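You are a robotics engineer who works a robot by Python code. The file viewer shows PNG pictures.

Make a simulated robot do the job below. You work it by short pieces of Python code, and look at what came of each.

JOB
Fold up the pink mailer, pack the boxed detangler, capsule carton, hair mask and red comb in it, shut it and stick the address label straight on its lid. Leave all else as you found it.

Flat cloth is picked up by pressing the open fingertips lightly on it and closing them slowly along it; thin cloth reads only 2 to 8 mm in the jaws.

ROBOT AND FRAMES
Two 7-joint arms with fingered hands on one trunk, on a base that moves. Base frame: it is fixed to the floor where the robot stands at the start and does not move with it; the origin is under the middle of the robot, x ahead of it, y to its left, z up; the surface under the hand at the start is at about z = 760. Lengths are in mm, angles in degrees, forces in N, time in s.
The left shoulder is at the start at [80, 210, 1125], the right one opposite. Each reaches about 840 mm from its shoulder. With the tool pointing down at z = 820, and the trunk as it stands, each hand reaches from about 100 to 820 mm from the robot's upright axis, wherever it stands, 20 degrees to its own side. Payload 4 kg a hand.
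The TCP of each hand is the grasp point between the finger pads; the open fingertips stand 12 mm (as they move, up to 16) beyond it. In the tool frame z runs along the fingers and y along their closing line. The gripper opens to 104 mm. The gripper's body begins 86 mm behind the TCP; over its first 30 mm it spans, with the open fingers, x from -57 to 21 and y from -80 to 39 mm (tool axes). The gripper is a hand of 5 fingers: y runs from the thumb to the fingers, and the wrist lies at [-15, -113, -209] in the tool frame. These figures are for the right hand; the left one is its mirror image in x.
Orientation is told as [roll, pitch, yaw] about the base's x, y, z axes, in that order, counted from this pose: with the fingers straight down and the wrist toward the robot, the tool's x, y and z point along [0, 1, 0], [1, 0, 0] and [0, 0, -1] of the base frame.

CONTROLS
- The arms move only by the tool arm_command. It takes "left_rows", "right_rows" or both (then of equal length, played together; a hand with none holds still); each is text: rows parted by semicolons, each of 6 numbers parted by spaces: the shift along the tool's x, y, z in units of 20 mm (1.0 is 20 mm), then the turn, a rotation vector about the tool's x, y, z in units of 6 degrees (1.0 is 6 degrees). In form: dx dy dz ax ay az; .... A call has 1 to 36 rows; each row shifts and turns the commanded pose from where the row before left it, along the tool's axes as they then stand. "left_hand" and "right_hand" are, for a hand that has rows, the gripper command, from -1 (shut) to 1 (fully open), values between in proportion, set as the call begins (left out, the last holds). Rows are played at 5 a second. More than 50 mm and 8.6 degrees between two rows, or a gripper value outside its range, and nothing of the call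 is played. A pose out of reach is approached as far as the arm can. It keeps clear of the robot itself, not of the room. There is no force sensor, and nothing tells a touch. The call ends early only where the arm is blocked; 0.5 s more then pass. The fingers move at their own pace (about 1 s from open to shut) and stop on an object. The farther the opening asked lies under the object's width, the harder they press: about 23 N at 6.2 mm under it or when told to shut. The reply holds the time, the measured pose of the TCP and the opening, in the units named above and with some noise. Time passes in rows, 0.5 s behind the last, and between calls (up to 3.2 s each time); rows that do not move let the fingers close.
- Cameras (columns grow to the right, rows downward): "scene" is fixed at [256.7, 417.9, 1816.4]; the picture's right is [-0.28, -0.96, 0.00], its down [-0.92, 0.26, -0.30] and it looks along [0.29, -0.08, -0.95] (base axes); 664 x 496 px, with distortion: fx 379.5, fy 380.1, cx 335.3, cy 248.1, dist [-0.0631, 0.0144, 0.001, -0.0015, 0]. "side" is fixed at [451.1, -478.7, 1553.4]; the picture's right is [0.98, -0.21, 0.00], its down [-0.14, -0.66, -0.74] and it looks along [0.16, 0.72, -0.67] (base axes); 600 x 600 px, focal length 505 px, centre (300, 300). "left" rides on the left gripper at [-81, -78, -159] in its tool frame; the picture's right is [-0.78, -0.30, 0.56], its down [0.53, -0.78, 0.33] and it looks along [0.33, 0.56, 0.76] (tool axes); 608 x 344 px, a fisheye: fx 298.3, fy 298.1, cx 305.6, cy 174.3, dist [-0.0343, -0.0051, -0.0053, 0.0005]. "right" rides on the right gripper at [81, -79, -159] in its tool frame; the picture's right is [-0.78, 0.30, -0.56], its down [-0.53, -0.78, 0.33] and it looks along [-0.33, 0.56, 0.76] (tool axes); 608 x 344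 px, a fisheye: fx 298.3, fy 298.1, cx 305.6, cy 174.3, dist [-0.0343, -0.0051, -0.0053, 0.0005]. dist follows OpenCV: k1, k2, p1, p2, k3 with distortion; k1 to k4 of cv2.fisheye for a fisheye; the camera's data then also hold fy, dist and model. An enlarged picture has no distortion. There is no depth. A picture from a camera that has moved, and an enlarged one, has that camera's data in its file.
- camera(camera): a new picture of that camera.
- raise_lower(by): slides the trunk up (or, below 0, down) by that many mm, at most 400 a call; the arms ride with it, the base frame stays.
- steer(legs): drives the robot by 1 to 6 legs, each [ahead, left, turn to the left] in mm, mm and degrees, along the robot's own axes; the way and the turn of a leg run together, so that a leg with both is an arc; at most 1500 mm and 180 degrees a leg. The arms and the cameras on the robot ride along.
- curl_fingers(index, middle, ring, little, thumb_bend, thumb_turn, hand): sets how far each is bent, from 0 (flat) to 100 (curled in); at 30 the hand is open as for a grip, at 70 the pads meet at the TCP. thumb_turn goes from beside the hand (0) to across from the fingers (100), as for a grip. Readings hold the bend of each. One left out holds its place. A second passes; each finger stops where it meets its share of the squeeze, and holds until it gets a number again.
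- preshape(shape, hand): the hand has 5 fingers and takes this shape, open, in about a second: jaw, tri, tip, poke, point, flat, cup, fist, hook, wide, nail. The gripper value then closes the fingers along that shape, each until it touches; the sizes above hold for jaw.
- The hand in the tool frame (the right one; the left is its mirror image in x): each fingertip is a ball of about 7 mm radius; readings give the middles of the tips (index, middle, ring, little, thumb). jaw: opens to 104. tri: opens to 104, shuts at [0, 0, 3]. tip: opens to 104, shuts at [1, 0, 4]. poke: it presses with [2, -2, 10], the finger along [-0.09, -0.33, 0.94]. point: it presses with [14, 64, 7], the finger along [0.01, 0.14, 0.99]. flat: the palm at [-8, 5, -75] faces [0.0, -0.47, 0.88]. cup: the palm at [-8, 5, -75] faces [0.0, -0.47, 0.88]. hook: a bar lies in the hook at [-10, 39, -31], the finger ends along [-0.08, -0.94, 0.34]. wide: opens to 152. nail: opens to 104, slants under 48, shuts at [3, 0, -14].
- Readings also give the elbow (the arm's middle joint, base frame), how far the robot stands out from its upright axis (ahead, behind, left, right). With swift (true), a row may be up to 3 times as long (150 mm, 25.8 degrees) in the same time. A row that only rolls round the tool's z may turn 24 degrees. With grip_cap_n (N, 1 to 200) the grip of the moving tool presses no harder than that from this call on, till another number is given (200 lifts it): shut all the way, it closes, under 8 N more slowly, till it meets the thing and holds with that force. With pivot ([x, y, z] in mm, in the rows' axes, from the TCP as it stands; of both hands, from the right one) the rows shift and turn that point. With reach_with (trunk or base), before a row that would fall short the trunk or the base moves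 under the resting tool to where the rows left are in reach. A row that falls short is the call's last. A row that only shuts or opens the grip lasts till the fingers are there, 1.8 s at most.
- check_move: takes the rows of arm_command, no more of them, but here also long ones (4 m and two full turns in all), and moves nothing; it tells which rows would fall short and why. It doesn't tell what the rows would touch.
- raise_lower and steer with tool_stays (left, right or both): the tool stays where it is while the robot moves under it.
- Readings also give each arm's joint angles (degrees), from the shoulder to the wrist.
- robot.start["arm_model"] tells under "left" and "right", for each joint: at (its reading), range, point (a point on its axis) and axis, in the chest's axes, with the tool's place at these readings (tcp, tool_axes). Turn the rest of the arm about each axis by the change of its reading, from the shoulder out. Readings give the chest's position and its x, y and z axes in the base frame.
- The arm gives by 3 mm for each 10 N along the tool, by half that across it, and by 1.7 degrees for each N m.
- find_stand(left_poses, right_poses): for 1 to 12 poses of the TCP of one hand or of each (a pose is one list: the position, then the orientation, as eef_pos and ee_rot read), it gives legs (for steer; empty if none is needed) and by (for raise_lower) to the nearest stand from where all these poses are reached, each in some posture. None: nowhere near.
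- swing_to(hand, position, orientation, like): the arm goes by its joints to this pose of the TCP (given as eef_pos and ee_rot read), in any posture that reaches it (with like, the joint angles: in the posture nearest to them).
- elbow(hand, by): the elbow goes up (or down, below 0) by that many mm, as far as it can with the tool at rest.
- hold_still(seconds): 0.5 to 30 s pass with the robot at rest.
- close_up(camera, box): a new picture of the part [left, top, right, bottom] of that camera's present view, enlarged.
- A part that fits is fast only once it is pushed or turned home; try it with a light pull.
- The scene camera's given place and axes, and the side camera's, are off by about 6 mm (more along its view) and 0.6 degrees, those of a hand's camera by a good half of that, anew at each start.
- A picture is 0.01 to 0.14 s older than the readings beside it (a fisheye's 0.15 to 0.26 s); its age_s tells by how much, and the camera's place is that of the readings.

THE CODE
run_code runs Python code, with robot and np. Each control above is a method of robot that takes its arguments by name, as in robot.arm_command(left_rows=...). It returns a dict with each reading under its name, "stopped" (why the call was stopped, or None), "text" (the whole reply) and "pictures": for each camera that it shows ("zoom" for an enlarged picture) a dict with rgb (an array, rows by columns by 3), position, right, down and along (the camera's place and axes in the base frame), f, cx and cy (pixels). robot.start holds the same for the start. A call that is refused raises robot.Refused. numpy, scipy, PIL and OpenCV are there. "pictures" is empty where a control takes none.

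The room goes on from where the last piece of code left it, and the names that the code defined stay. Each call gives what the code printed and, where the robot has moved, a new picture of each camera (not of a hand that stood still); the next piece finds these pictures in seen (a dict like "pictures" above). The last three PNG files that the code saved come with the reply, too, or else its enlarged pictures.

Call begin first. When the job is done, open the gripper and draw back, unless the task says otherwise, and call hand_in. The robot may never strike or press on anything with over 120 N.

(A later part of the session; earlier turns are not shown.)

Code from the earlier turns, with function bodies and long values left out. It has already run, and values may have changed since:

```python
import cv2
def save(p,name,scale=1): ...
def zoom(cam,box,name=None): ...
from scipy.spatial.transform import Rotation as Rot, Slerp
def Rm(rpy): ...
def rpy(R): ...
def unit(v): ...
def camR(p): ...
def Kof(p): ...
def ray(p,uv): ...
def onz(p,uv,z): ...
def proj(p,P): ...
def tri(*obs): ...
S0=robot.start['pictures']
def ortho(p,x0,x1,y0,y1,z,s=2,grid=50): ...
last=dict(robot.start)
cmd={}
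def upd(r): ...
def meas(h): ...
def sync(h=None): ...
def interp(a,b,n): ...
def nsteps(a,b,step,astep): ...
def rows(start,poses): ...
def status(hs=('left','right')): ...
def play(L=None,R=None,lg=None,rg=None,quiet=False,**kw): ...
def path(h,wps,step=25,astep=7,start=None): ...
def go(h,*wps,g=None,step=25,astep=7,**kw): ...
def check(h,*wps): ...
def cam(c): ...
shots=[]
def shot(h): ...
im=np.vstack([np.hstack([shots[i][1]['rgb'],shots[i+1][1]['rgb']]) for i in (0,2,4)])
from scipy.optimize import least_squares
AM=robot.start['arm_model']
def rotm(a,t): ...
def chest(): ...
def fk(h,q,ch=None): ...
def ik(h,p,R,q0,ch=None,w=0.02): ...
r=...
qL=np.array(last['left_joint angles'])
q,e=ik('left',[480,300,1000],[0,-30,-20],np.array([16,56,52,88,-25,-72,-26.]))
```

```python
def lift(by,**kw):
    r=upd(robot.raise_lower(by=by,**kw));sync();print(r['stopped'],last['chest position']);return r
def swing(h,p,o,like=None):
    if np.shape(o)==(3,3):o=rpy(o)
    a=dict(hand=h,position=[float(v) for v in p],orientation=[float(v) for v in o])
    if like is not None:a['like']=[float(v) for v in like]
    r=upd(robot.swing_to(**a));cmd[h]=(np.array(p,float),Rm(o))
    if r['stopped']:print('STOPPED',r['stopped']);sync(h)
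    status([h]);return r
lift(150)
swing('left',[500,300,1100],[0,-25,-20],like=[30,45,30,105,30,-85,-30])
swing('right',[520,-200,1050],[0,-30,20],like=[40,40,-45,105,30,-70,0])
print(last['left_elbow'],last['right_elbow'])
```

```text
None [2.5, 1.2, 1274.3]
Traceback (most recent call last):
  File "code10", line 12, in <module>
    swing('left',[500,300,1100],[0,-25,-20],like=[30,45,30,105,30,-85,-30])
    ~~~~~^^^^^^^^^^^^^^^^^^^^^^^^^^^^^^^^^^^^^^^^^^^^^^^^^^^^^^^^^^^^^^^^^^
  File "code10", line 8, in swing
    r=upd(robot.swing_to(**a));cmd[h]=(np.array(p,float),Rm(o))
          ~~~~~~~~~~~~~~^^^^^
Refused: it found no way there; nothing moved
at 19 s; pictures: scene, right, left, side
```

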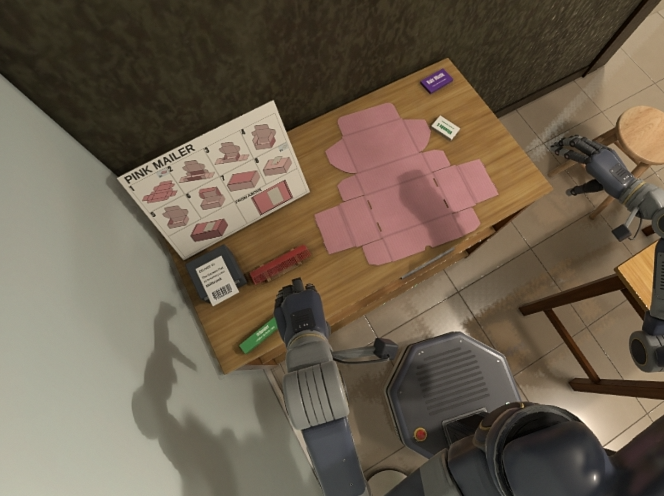

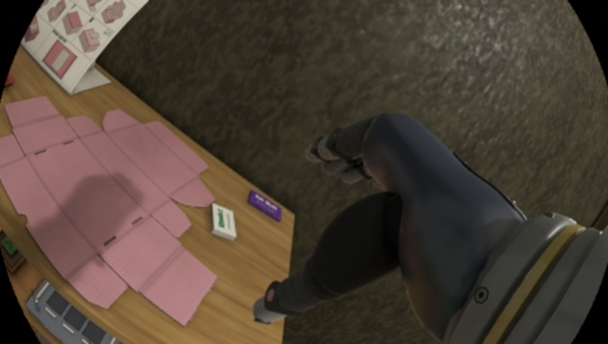

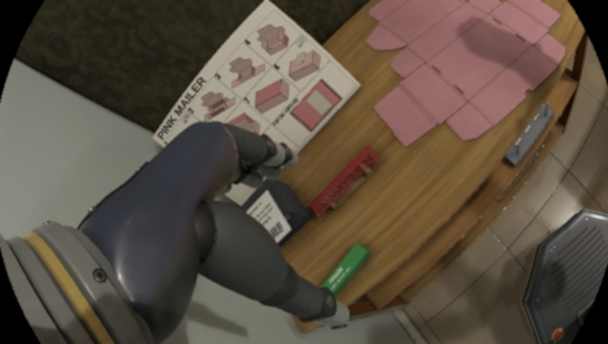

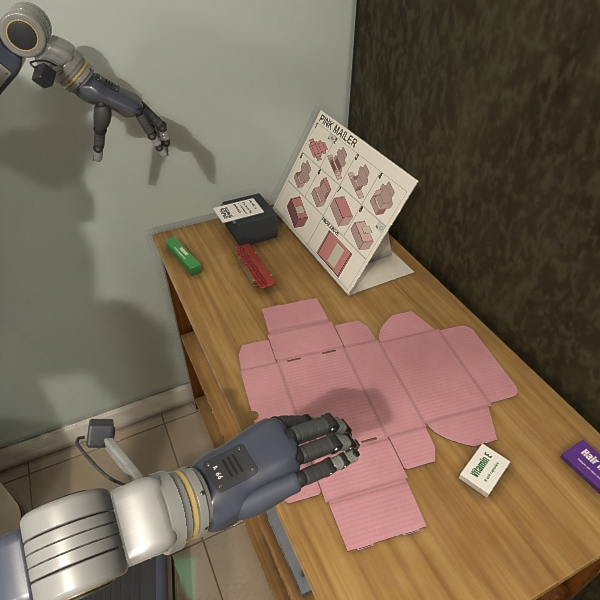

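```python
qL=np.array(last['left_joint angles']);p0=fk('left',qL)[0]
for tgt,o in (([400,330,950],[0,-10,-20]),([380,330,930],[0,0,-20]),([450,330,930],[0,-10,-30]),([350,350,900],[0,0,-10])):
  for q0 in ([16,56,52,88,-25,-72,-26],[0,40,30,100,0,-70,0],[30,40,-30,100,40,-70,0]):
    q,e=ik('left',tgt,o,np.array(q0,float))
    P=np.array([fk('left',qL+(q-qL)*t)[0] for t in np.linspace(0,1,15)]);d=unit(tgt-p0)
    dev=np.linalg.norm(np.cross(P-p0,d),axis=1).max();print(tgt,q,round(e,1),P[:,2].min().round(),dev.round(),fk('left',q)[2][3])
```

```text
[400, 330, 950] [  1.6   7.8  46.6 113.3  37.7 -96.7 -56.7] 0.0 896.0 155.0 [107.8 196.1 975.4]
[400, 330, 950] [  9.8   6.8  37.5 113.3  38.7 -95.8 -55.6] 0.0 890.0 165.0 [102.1 201.3 974.8]
[400, 330, 950] [ 55.6   5.6 -11.4 113.3  42.3 -92.6 -51.8] 0.0 873.0 211.0 [ 82.7 220.2 974. ]
[380, 330, 930] [  -0.     8.2   44.4  113.4   27.8 -100.8  -55.1] 0.0 882.0 147.0 [109.3 195.9 975.6]
[380, 330, 930] [   8.5    7.3   35.   113.4   29.  -100.1  -53.8] 0.0 877.0 157.0 [103.6 201.8 974.9]
[380, 330, 930] [ 54.6   6.2 -14.3 113.4  33.3 -97.3 -49.1] 0.0 862.0 199.0 [ 84.1 223.7 974.2]
[450, 330, 930] [  -1.8   21.1   51.8   98.7   30.1 -100.5  -70.7] 0.0 863.0 189.0 [176.1 191.2 990.1]
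[450, 330, 930] [ 12.   16.9  33.5  98.7  36.2 -97.2 -65.6] 0.0 858.0 202.0 [152.4 213.9 982.7]
[450, 330, 930] [ 57.   15.4 -20.5  98.7  47.3 -89.  -56.4] 0.0 857.0 239.0 [108.1 265.4 980.4]
[350, 350, 900] [ -35.2   32.7  105.1  114.9    5.4 -100.9  -82.7] 0.0 890.0 97.0 [ 205.3   98.1 1024.9]
[350, 350, 900] [  7.7  -3.   38.4 114.9  31.7 -89.4 -49.4] 0.0 872.0 128.0 [ 51.  193.4 975.7]
[350, 350, 900] [ 52.1  -2.3  -4.6 114.9  30.3 -90.5 -51.2] 0.0 849.0 176.0 [ 59.4 185.5 975.5]
at 19 s; pictures: none, as the robot has not moved
```

```python
swing('left',[360,340,890],[0,0,-10],like=[8,0,38,114,31,-90,-49])
go('left',([400,330,980],[0,-10,-15]))
for w in [([520,300,960],[0,-15,-20]),([600,260,940],[0,-15,-50]),([580,120,950],[0,-10,-10]),([560,300,930],[0,-10,0]),([520,380,920],[0,-35,-30])]:
    go('left',w); p=shot('left')
im=np.vstack([np.hstack([shots[i][1]['rgb'],shots[i+1][1]['rgb']]) for i in (5,7,9)]);save(im,'a.png')
```

```text
left pos [359.7 340.  889.9] rpy [ 0.1  0.4 -9.7] err [-0.3  0.  -0.1] aerr 0.5 gap 103.9 J [  4.  -4.  38. 114.  31. -86. -47.]
left pos [399.5 330.  980.3] rpy [  0.1 -10.2 -14.9] err [-0.5  0.   0.3] aerr 0.3 gap 103.9 J [  7.   9.  40. 119.  36. -98. -49.]
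left pos [521.3 297.5 960.8] rpy [  0.1 -15.  -20.1] err [ 1.3 -2.5  0.8] aerr 0.1 gap 103.9 J [  2.  20.  33.  99.  30. -84. -51.]
left pos [597.9 258.2 939.7] rpy [ -0.1 -15.  -49.9] err [-2.1 -1.8 -0.3] aerr 0.1 gap 103.9 J [  9.  41.  26.  64.  35. -91. -77.]
left pos [576.7 119.4 949.9] rpy [  0.1 -10.   -9.9] err [-3.3 -0.6 -0.1] aerr 0.2 gap 103.9 J [-24.  23.  20.  94.  -2. -69.  -8.]
left pos [560.3 300.2 928.9] rpy [-0.2 -9.7 -0.4] err [ 0.3  0.2 -1.1] aerr 0.6 gap 103.9 J [ -5.  21.  29.  94.  10. -69. -26.]
left pos [518.8 382.5 917.6] rpy [  0.1 -34.9 -29.9] err [-1.2  2.5 -2.4] aerr 0.2 gap 103.9 J [ 23.  25.  38.  72.  57. -89. -88.]
at 35 s; pictures: scene, left, side, a.png
```

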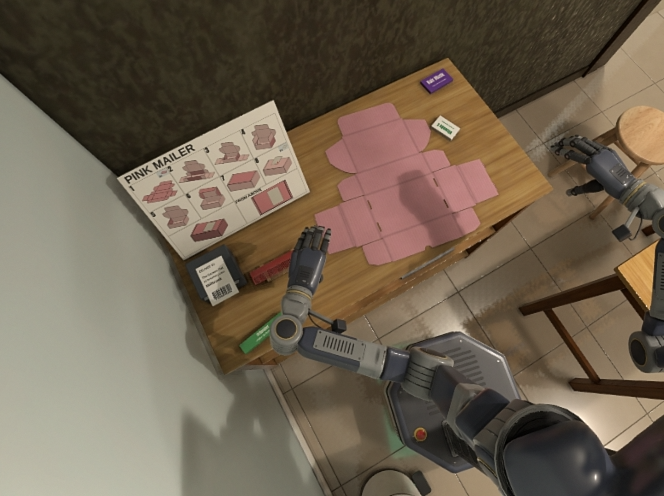

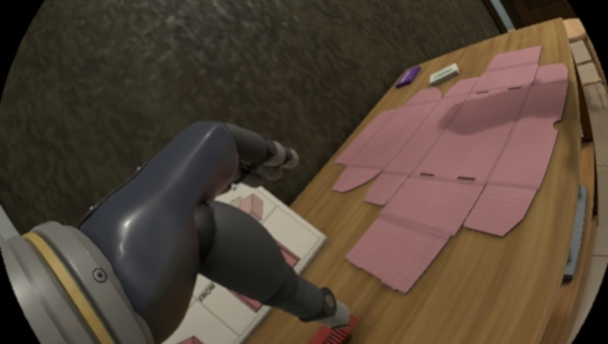

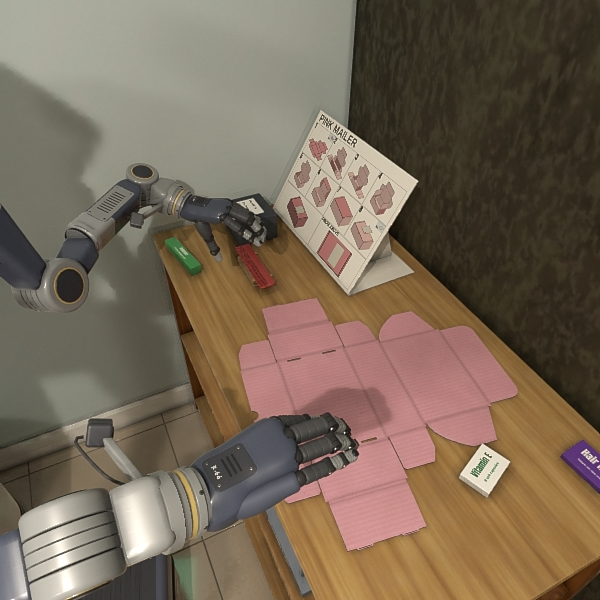

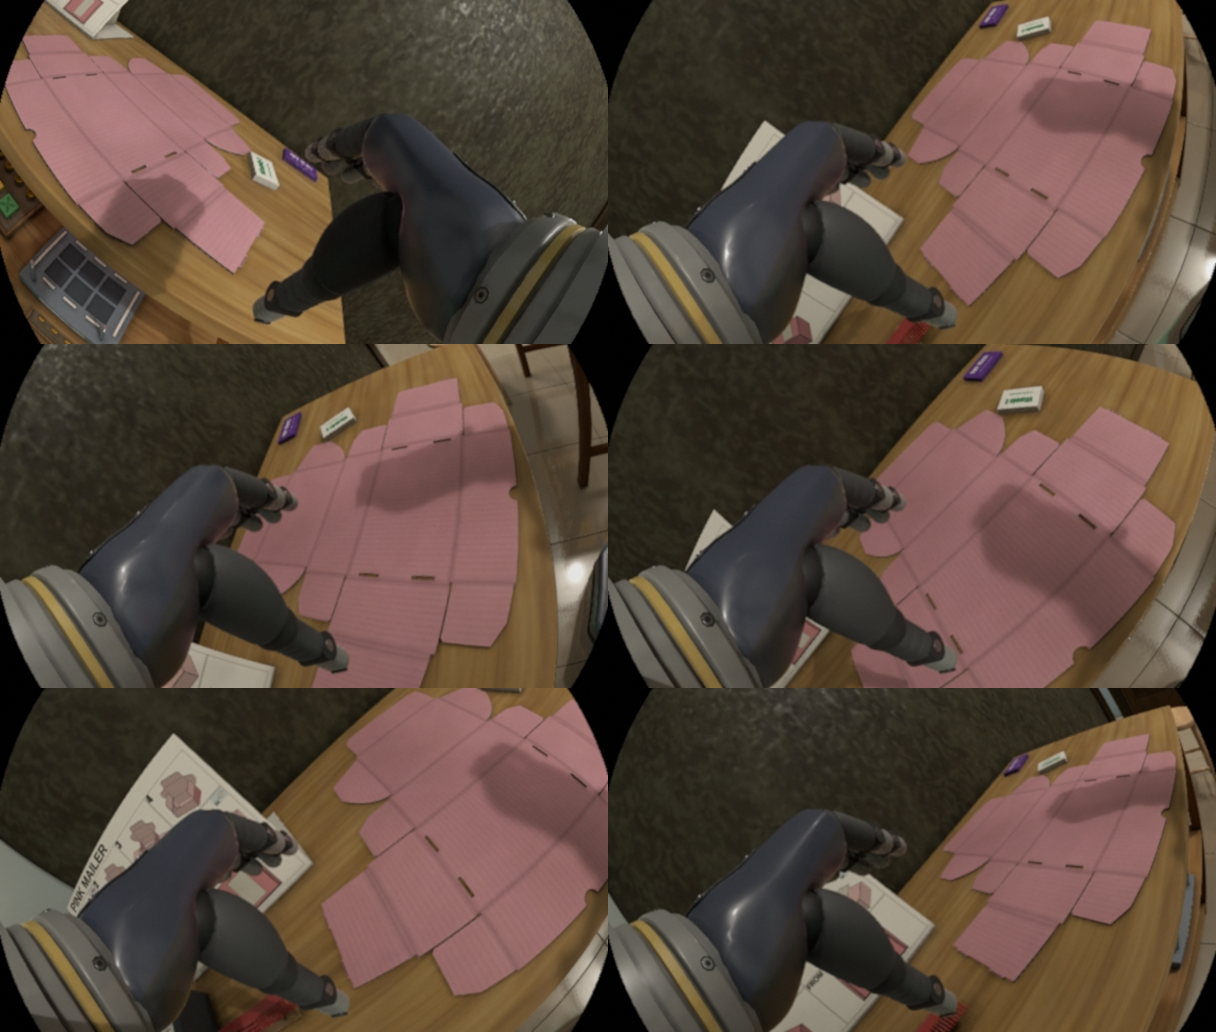

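```python
go('left',([420,380,980],[0,-20,-20]));go('right',([400,-330,1000],[0,-25,10]))
ps=zoom('scene',[300,85,520,280]); pd=zoom('side',[225,275,535,585])
def feat(im):
    f=im.astype(np.float32)+8;c=(f[...,2]/f[...,1]);return cv2.GaussianBlur(c,(0,0),1)
X0,X1,Y0,Y1,SS=440,1080,-260,420,2
ref=ortho(ps,X0,X1,Y0,Y1,762,SS,0);save(ortho(ps,X0,X1,Y0,Y1,762,1.6),'a.png')
FP=np.array([[685,185],[608,180],[701,-35],[624,-41],[510,62],[701,355],[568,347],[508,245],[565,250],[775,262],[856,263],[800,195],[815,-25],[800,-100],[742,-110],[592,-118],[535,-117],[738,-205],[605,-212],[932,-85],[905,262],[945,197],[960,-8],[1005,195],[1020,0]],float)
obs=[]
allp=[('scene',ps),('side',pd)]+shots+[('right',S0['right']),('left',S0['left'])]
fr=feat(ref)
for k,(c,p) in enumerate(allp):
    o=feat(ortho(p,X0,X1,Y0,Y1,762,SS,0));n=0;dd=[]
    for j,(x,y) in enumerate(FP):
        r_,c_=int((X1-x)*SS),int((Y1-y)*SS);T=fr[r_-40:r_+40,c_-40:c_+40]
        a,b=max(r_-110,0),max(c_-110,0);W=o[a:r_+110,b:c_+110]
        m=cv2.matchTemplate(W,T,cv2.TM_CCOEFF_NORMED);_,mx,_,(u,v)=cv2.minMaxLoc(m)
        if mx>0.8:
            P=[X1-(a+v+40)/SS,Y1-(b+u+40)/SS,762];uv=proj(p,P)[0]
            if 5<uv[0]<p['rgb'].shape[1]-5 and 5<uv[1]<p['rgb'].shape[0]-5: obs.append((k,j,uv));n+=1;dd.append(np.array(P[:2])-[x,y])
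    print(c,n,np.median(dd,0))
```

```text
left pos [421.  380.  977.8] rpy [  0.  -19.9 -19.8] err [ 1.   0.  -2.2] aerr 0.2 gap 103.9 J [ 22.  15.  37. 106.  47. -99. -63.]
right pos [ 401.9 -329.   998.6] rpy [ -0.2 -25.2   9.9] err [ 1.9  1.  -1.4] aerr 0.3 gap 103.9 J [ 96.  -5. -42. 123.  50. -84. -53.]
scene 25 [0. 0.]
side 24 [-23.   15.5]
right 21 [-7. 17.]
right 18 [-9.2 20.2]
right 19 [-10.5  20. ]
right 12 [-8.8 17.5]
right 17 [-6. 18.]
right 21 [-3.  21.5]
left 22 [-2.8 10.5]
left 17 [-5.   8.5]
left 18 [-7.5 14.2]
left 18 [-8.  12.5]
left 22 [-4.8  9.2]
right 20 [-4.  17.5]
left 7 [-7.  12.5]
at 39 s; pictures: scene, right, left, side, a.png
```

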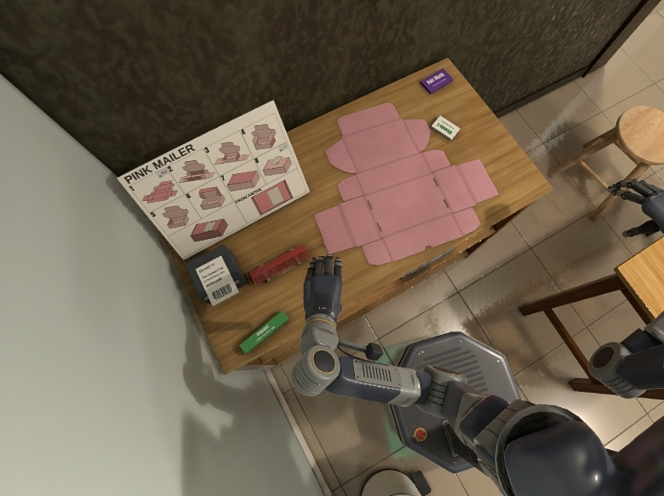

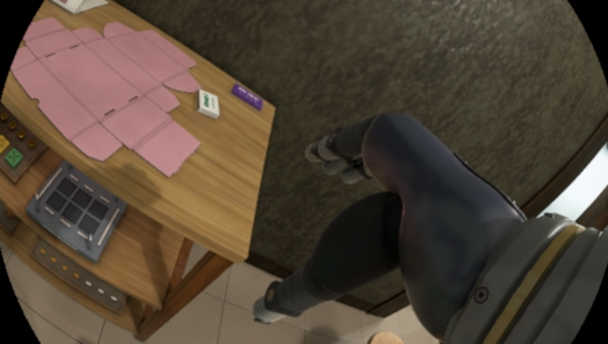

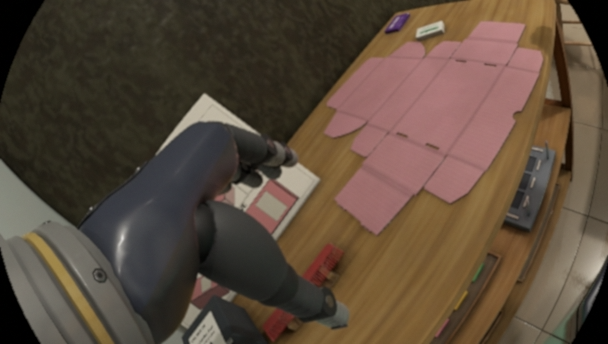

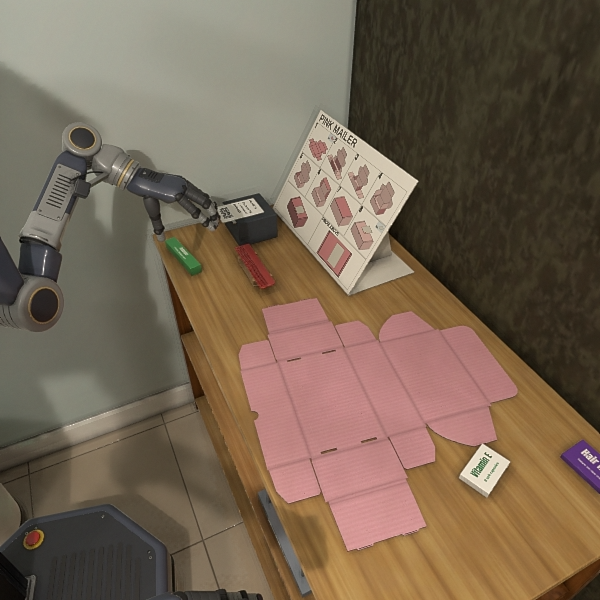

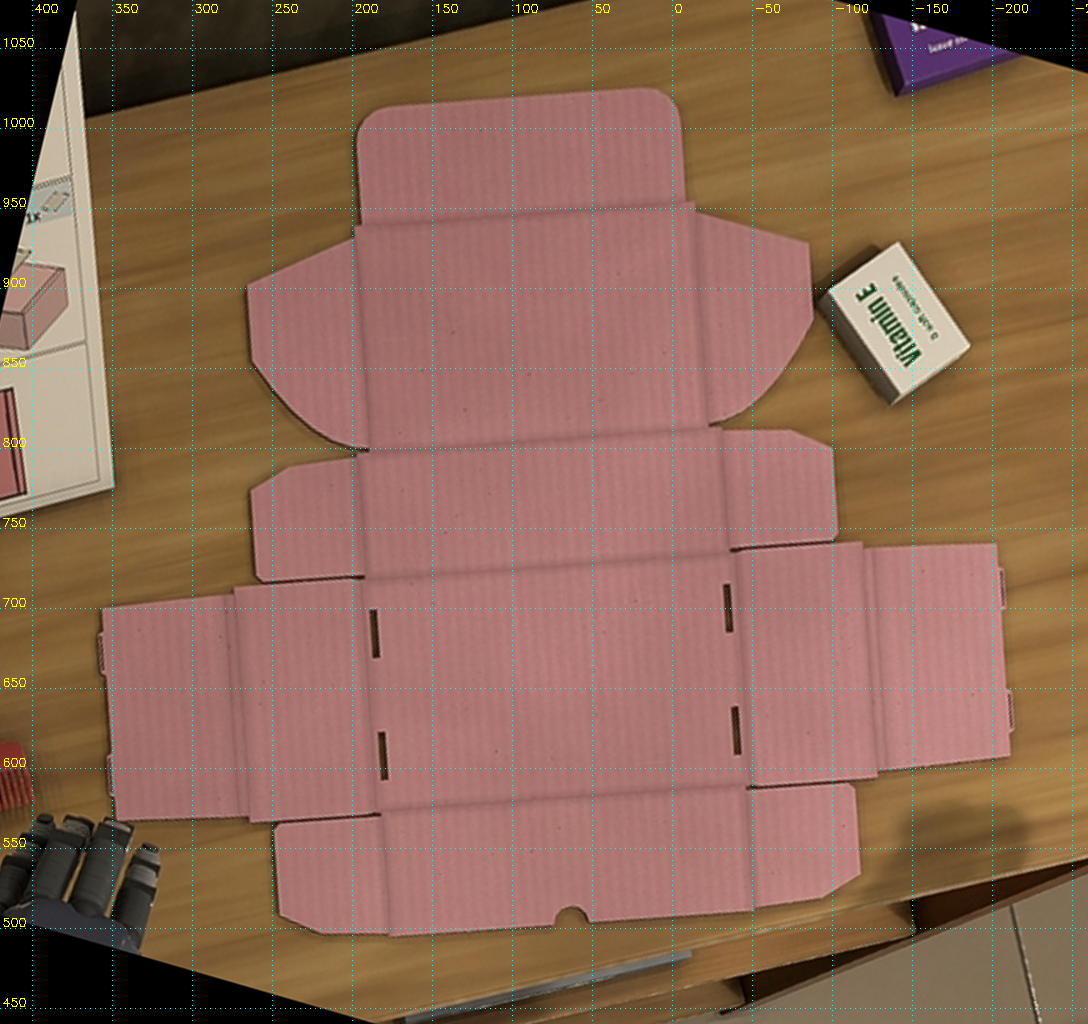

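```python
CN=['scene','side','left','right']
def adj(p,d):
    q=dict(p);M=camR(p);Rn=Rot.from_rotvec(np.radians(d[3:])).as_matrix()@M
    q['position']=np.array(p['position'])+M.T@d[:3];q['right'],q['down'],q['along']=Rn;return q
nF=len(FP);nP=len(allp)
byk={k:([j for kk,j,_ in obs if kk==k],np.array([u for kk,j,u in obs if kk==k])) for k in range(nP)}
def res(x):
    cal=x[:24].reshape(4,6);z=x[24];F=np.c_[x[25:25+2*nF].reshape(-1,2),np.full(nF,z)];N=x[25+2*nF:].reshape(nP,6)
    out=[]
    for k,(c,p) in enumerate(allp):
        js,U=byk[k];q=adj(p,cal[CN.index(c)]+N[k]);out.append(((proj(q,F[js])-U)/0.6).ravel())
    sg=np.array([[6,6,9,.6,.6,.6]]*2+[[3.5,3.5,4,.35,.35,.35]]*2)
    sn=np.array([[.01]*3+[.001]*3]*2+[[1.3]*3+[.2]*3]*(nP-2))
    return np.r_[np.concatenate(out),(cal/sg).ravel(),(N/sn).ravel(),(z-762)/10]
x0=np.r_[np.zeros(24),762,(FP+[-6,15]).ravel(),np.zeros(nP*6)]
s=least_squares(res,x0,loss='soft_l1',f_scale=1.5,max_nfev=40)
CAL={c:s.x[6*i:6*i+6] for i,c in enumerate(CN)}
for c in CN:print(c,['%.2f'%v for v in CAL[c]])
print(s.x[24],np.median(abs(s.fun)),np.sqrt(np.diag(np.linalg.inv(s.jac.T@s.jac)))[24:29])
def fix(p,c): return adj(p,CAL[c])
def zoom(c,box,name=None):
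    p=fix(robot.close_up(camera=c,box=[int(v) for v in box])['pictures']['zoom'],c)
    if name: save(p,name)
    return p
def cam(c): return fix(robot.camera(camera=c)['pictures'][c],c)
PS=fix(ps,'scene');PD=fix(pd,'side')
a=ortho(PS,X0,X1,Y0,Y1,s.x[24],1.6);b=ortho(PD,X0,X1,Y0,Y1,s.x[24],1.6);save((a//2+b//2),'a.png')
print(s.x[25:25+2*nF].reshape(-1,2)[:5])
```

```text
scene ['0.10', '1.92', '1.01', '0.49', '0.34', '0.07']
side ['5.64', '-3.20', '-2.04', '0.19', '-0.37', '0.13']
left ['1.55', '0.14', '1.46', '-0.02', '-0.21', '-0.40']
right ['1.74', '2.14', '2.05', '0.39', '-0.02', '0.30']
761.5382186868535 0.2231085935116539 [1.8 1.4 1.4 1.3 1.3]
[[674.9 195.4]
 [598.5 190.1]
 [690.5 -22.2]
 [614.6 -28.6]
 [501.   72.5]]
at 39 s; pictures: a.png
```

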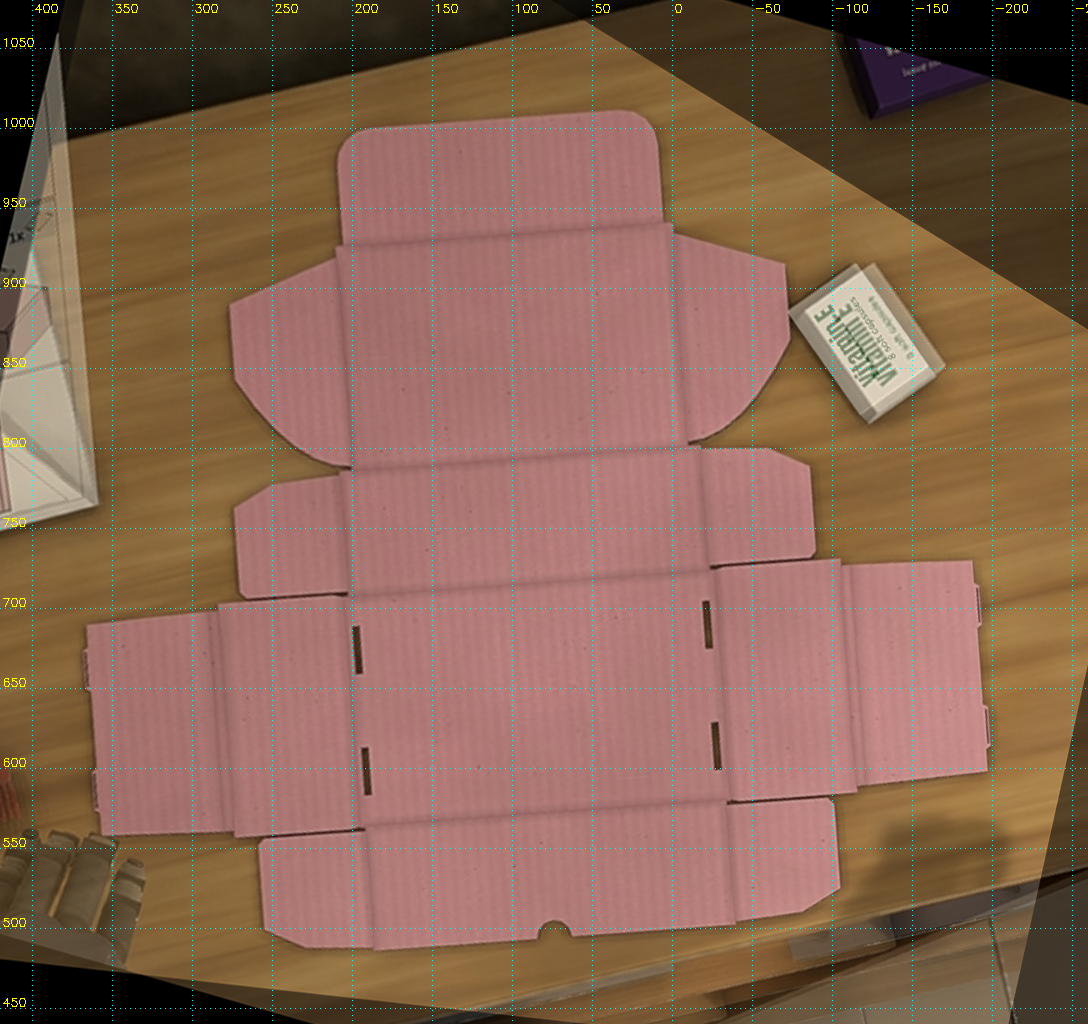

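```python
def Rz(a): return Rot.from_euler('z',a,degrees=True).as_matrix()
B={'c':np.array([644.6,83.7,0.]),'a':4.15}
def W(u,v,z): return B['c']+Rz(B['a'])@np.array([u,v,z],float)
def Wn(P): return B['c']+np.asarray(P,float)@Rz(B['a']).T
def toB(P): return (np.asarray(P,float)-B['c'])@Rz(B['a'])
def orthoB(p,x0,x1,y0,y1,z,s=2,grid=20):
    xs=np.arange(x1,x0,-1/s);ys=np.arange(y1,y0,-1/s)
    X,Y=np.meshgrid(xs,ys,indexing='ij');P=Wn(np.c_[X.ravel(),Y.ravel(),np.full(X.size,z)])
    u=proj(p,P).astype(np.float32).reshape(*X.shape,2)
    im=cv2.remap(p['rgb'],u[...,0],u[...,1],cv2.INTER_CUBIC)
    if grid:
        for x in range(int(np.ceil(x0/grid))*grid,int(x1),grid):
            r_=min(int((x1-x)*s),im.shape[0]-1); im[r_,::5]=(0,255,255); cv2.putText(im,str(x),(2,r_-2),0,0.4,(255,255,0),1)
        for y in range(int(np.ceil(y0/grid))*grid,int(y1),grid):
            c=min(int((y1-y)*s),im.shape[1]-1); im[::5,c]=(0,255,255); cv2.putText(im,str(y),(c+2,12),0,0.4,(255,255,0),1)
    return im
def zat(c,P,rad,name=None):
    p=cam(c) if c in('left','right') else fix(S0[c],c)
    uv=proj(p,P)[0];r=rad*p['f']/np.linalg.norm(np.array(P)-p['position']);H,Wd=p['rgb'].shape[:2]
    return zoom(c,[max(0,uv[0]-r),max(0,uv[1]-r),min(Wd,uv[0]+r),min(H,uv[1]+r)],name)
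p1=zat('side',W(0,-150,762),170);save(orthoB(p1,-170,170,-300,20,761.5,3.2),'a.png')
p2=zat('side',W(220,-60,762),190);save(orthoB(p2,60,380,-220,120,761.5,3.2),'b.png')
zat('side',W(0,-270,762),70,'c.png');
```

```text
at 39 s; pictures: a.png, b.png, c.png
```

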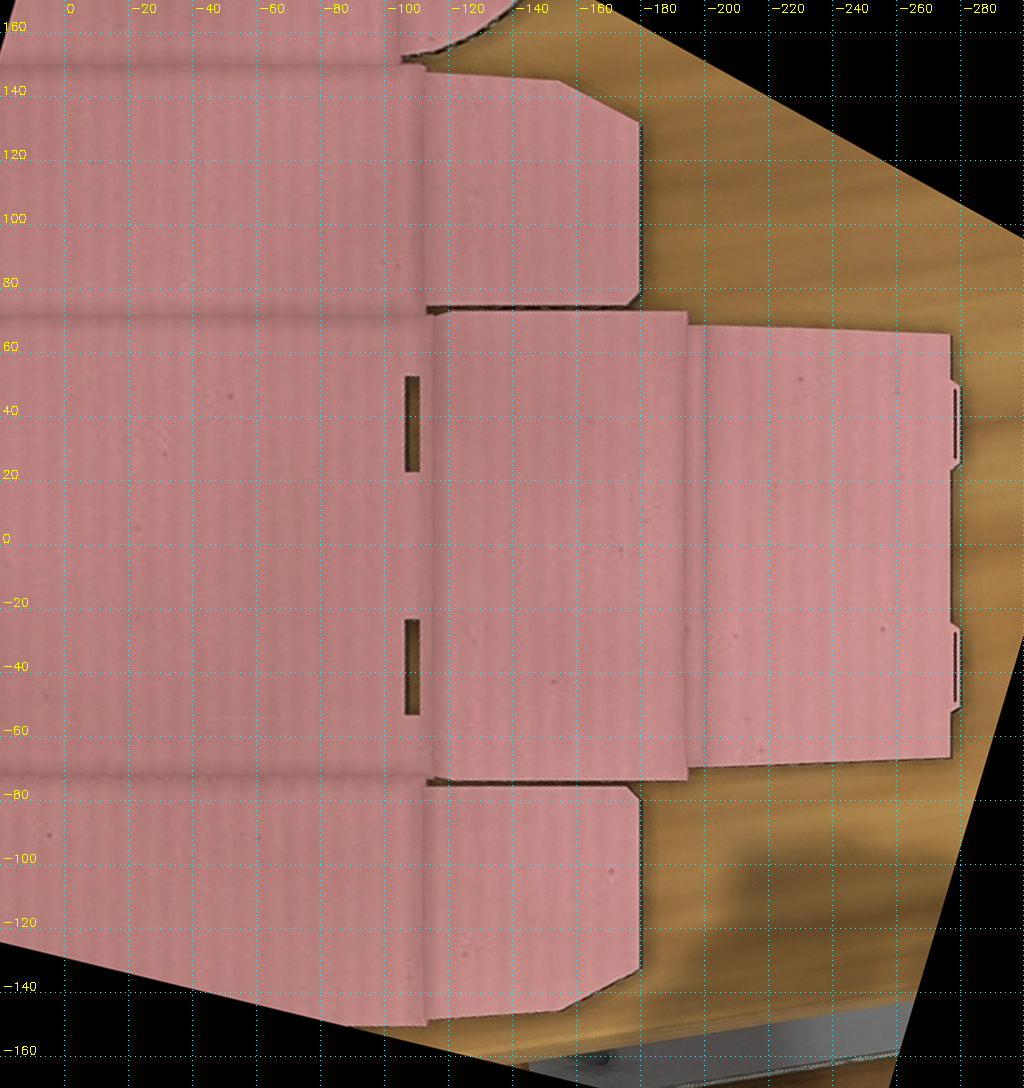

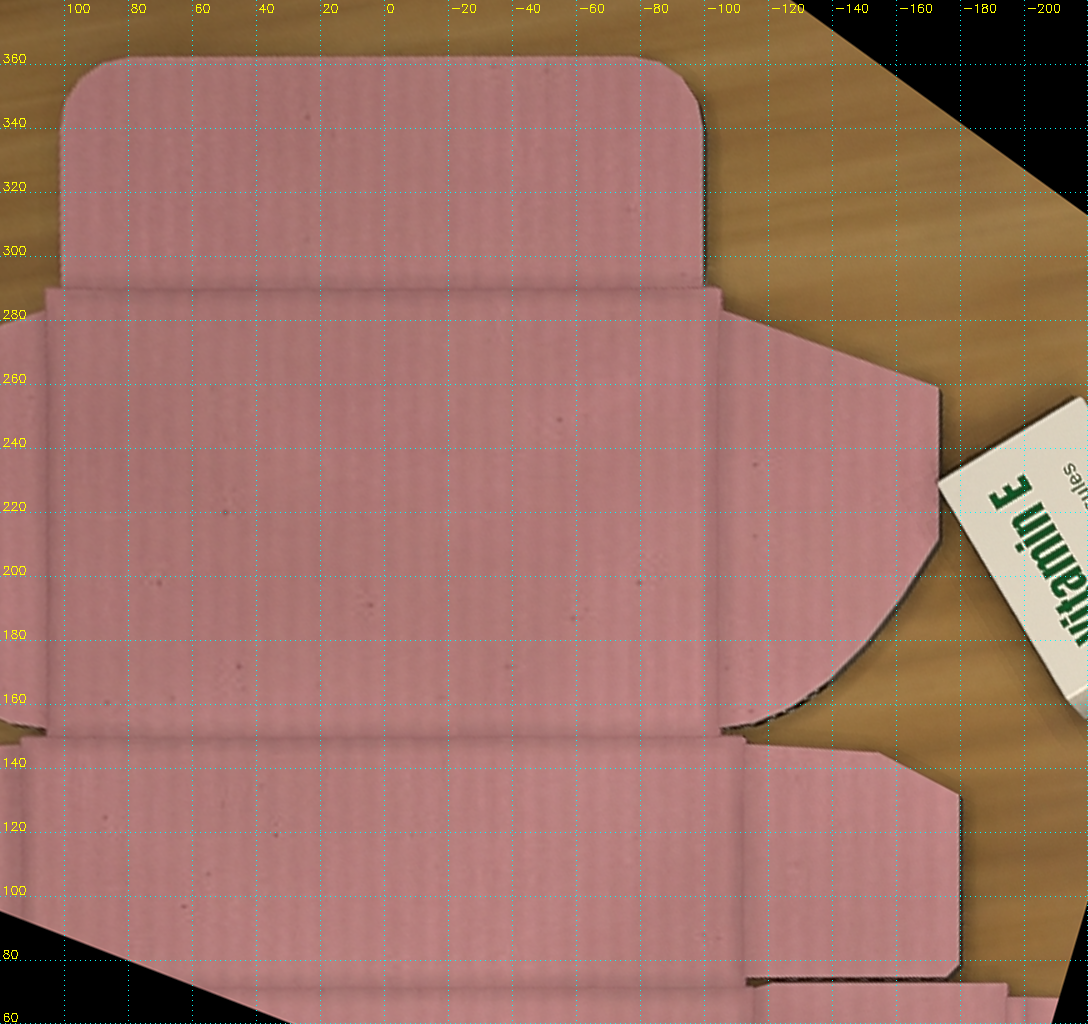

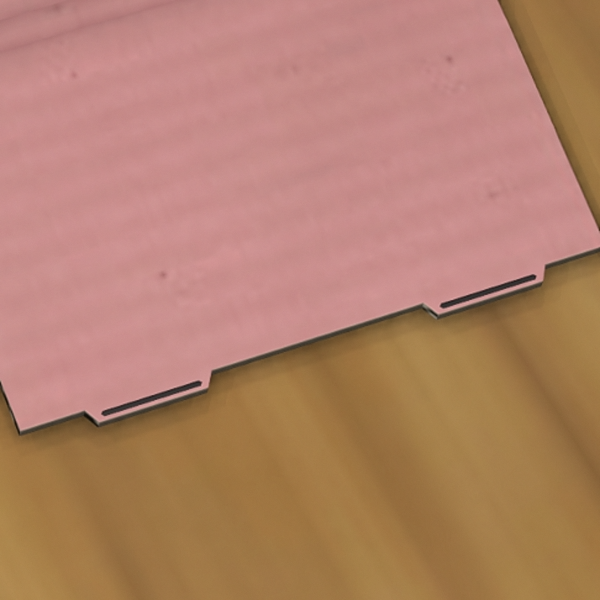

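```python
def shape(h,s): 
    r=upd(robot.preshape(shape=s,hand=h));return r
def curl(h,**k):
    r=upd(robot.curl_fingers(hand=h,**k));return r
def grip(h,g,n=1,**kw):
    return play(L=[cmd[h]]*n,lg=g,quiet=True,**kw) if h=='left' else play(R=[cmd[h]]*n,rg=g,quiet=True,**kw)
def tips(h): return np.array(last[h+'_fingertips'])
def tipsW(h): p,R=meas(h);return p+tips(h)@R.T
go('right',([520,-60,1020],[0,0,0]))
ims=[]
shape('right','nail');print(last['right_bend'],tips('right').tolist())
ims.append(zat('side',cmd['right'][0]+[0,0,40],110)['rgb'])
for g in(-0.1,-0.5,-1):
    grip('right',g);print(g,last['right_finger_gap'],last['right_bend'],tips('right').tolist())
    ims.append(zat('side',cmd['right'][0]+[0,0,40],110)['rgb'])
save(np.vstack([np.hstack(ims[:2]),np.hstack(ims[2:])]),'a.png')
```

```text
right pos [ 518.3  -60.7 1021.1] rpy [-0.1  0.1 -0.1] err [-1.7 -0.7  1.1] aerr 0.2 gap 103.9 J [ 17.  46. -55. 101.  14. -98.  45.]
[31.0, 92.0, 93.0, 93.0, 30.0, 97.0] [[1.6, 57.4, 2.9], [-9.3, -3.2, -45.3], [-25.4, -7.2, -53.1], [-37.1, -9.1, -57.1], [-0.4, -58.6, 1.9]]
-0.1 42.7 [64.0, 94.0, 96.0, 97.0, 41.0, 100.0] [[1.6, 28.1, -13.8], [-9.0, -3.1, -49.3], [-24.2, -7.0, -57.3], [-36.0, -7.5, -62.9], [0.6, -27.5, -15.5]]
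-0.5 26.4 [71.0, 93.0, 95.0, 96.0, 50.0, 100.0] [[1.5, 20.2, -14.2], [-8.8, -4.0, -46.7], [-24.7, -7.3, -54.7], [-35.6, -7.3, -62.0], [2.2, -20.8, -14.8]]
-1 0.0 [76.0, 93.0, 95.0, 96.0, 51.0, 100.0] [[3.5, 4.4, -13.1], [-8.8, -4.0, -46.7], [-24.7, -7.3, -54.7], [-36.6, -7.5, -61.5], [1.9, -6.9, -14.1]]
at 47 s; pictures: scene, right, side, a.png
```

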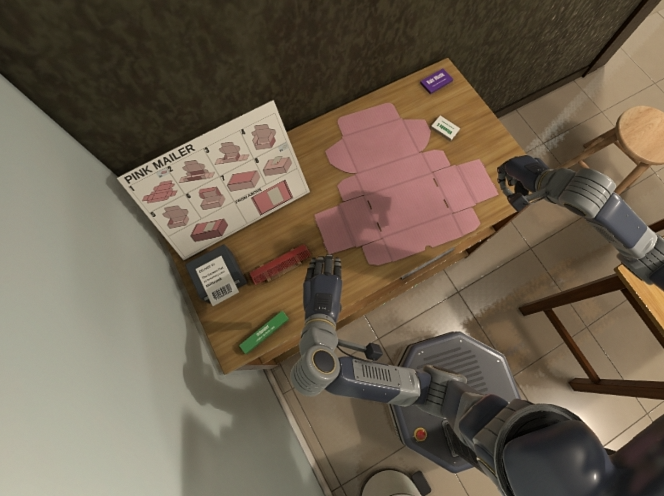

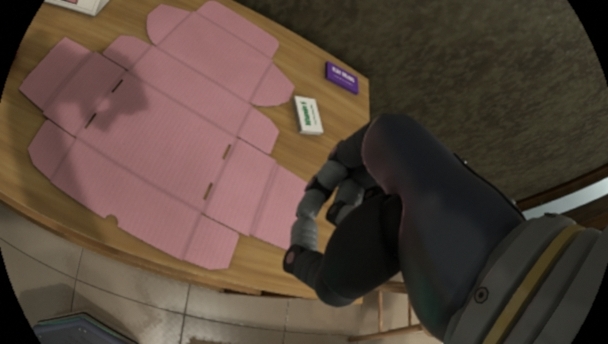

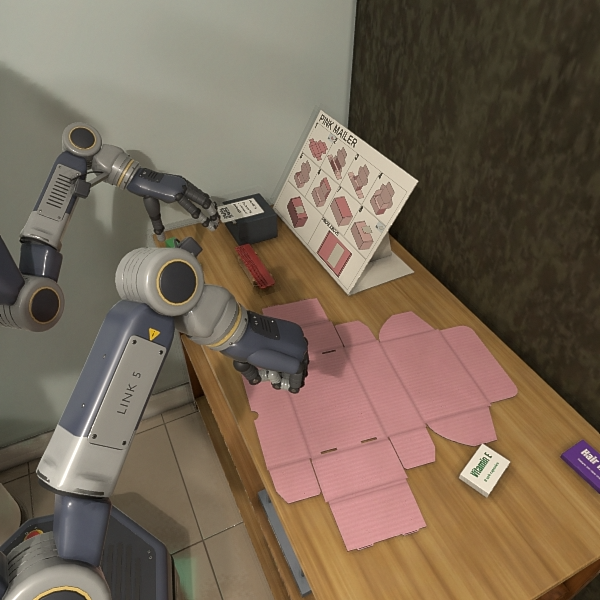

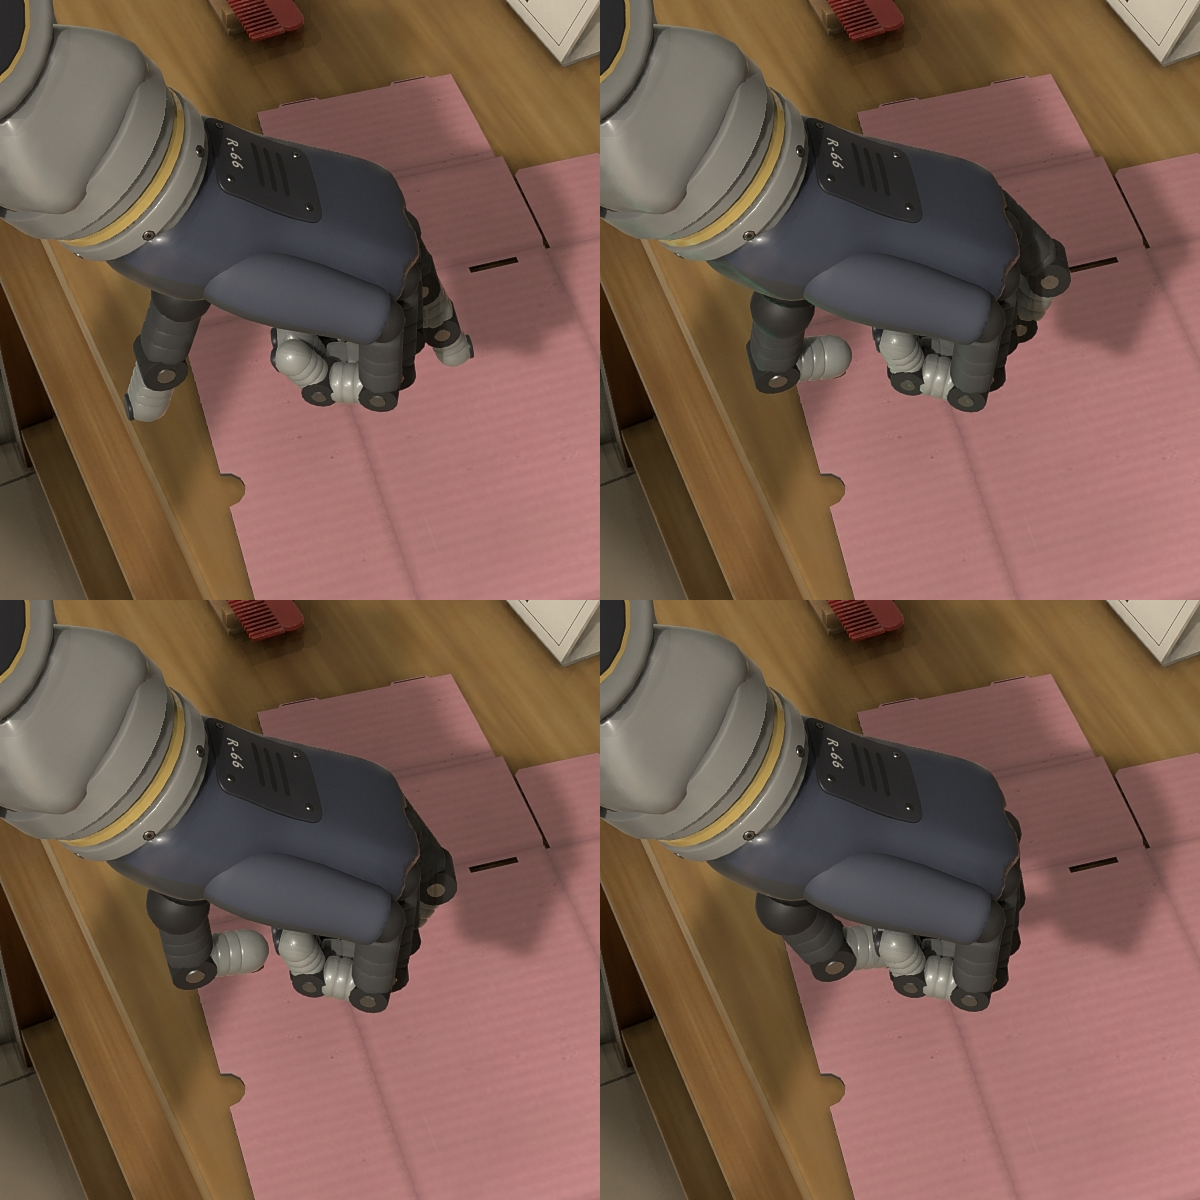

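```python
go('right',([420,-330,1000],[0,-25,10]))
go('left',([530,60,1000],[-40,0,-10]))
ims=[]
def prof(rad=70,off=[0,0,-35]):
    p,R=cmd['left'];ims.append(cv2.resize(zat('side',p+R@np.array(off),rad)['rgb'],(600,600)));print(last['left_finger_gap'],last['left_bend'],tips('left').tolist())
prof(95)
shape('left','nail');grip('left',-0.15);prof(60,[0,0,-25])
shape('left','point');prof(95)
shape('left','flat');prof(110,[0,25,-50])
save(np.vstack([np.hstack(ims[:2]),np.hstack(ims[2:])]),'a.png')
```

```text
right pos [ 420.4 -330.3 1000.6] rpy [ -0.3 -24.9  10.2] err [ 0.4 -0.3  0.6] aerr 0.3 gap 0.0 J [100.  -1. -52. 121.  49. -80. -48.]
left pos [531.1  59.9 998.3] rpy [-39.7  -0.1 -10.2] err [ 1.1 -0.1 -1.7] aerr 0.4 gap 103.9 J [-12.  26.  18.  93.  34. -86.   4.]
103.9 [30.0, 30.0, 30.0, 30.0, 30.0, 97.0] [[-6.2, 57.0, 3.1], [10.2, 58.8, 3.4], [28.4, 60.7, 0.4], [43.2, 56.8, -18.7], [0.2, -59.0, 3.0]]
43.0 [62.0, 93.0, 95.0, 96.0, 40.0, 100.0] [[-2.4, 29.1, -13.6], [9.8, -4.3, -47.4], [25.8, -7.2, -55.2], [36.9, -8.2, -61.7], [-1.2, -29.7, -15.1]]
0.0 [27.0, 96.0, 98.0, 96.0, 98.0, 59.0] [[-13.9, 64.9, -1.3], [10.7, -8.0, -51.9], [24.8, -10.4, -59.0], [37.4, -10.6, -61.2], [-18.5, 33.3, -26.8]]
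95.9 [2.0, 3.0, 8.0, 15.0, 34.0, 15.0] [[-11.6, 94.1, -23.1], [10.3, 102.0, -15.3], [32.5, 88.3, -15.3], [55.0, 67.4, -29.0], [-41.7, 55.7, -47.5]]
at 59 s; pictures: scene, right, left, side, a.png
```

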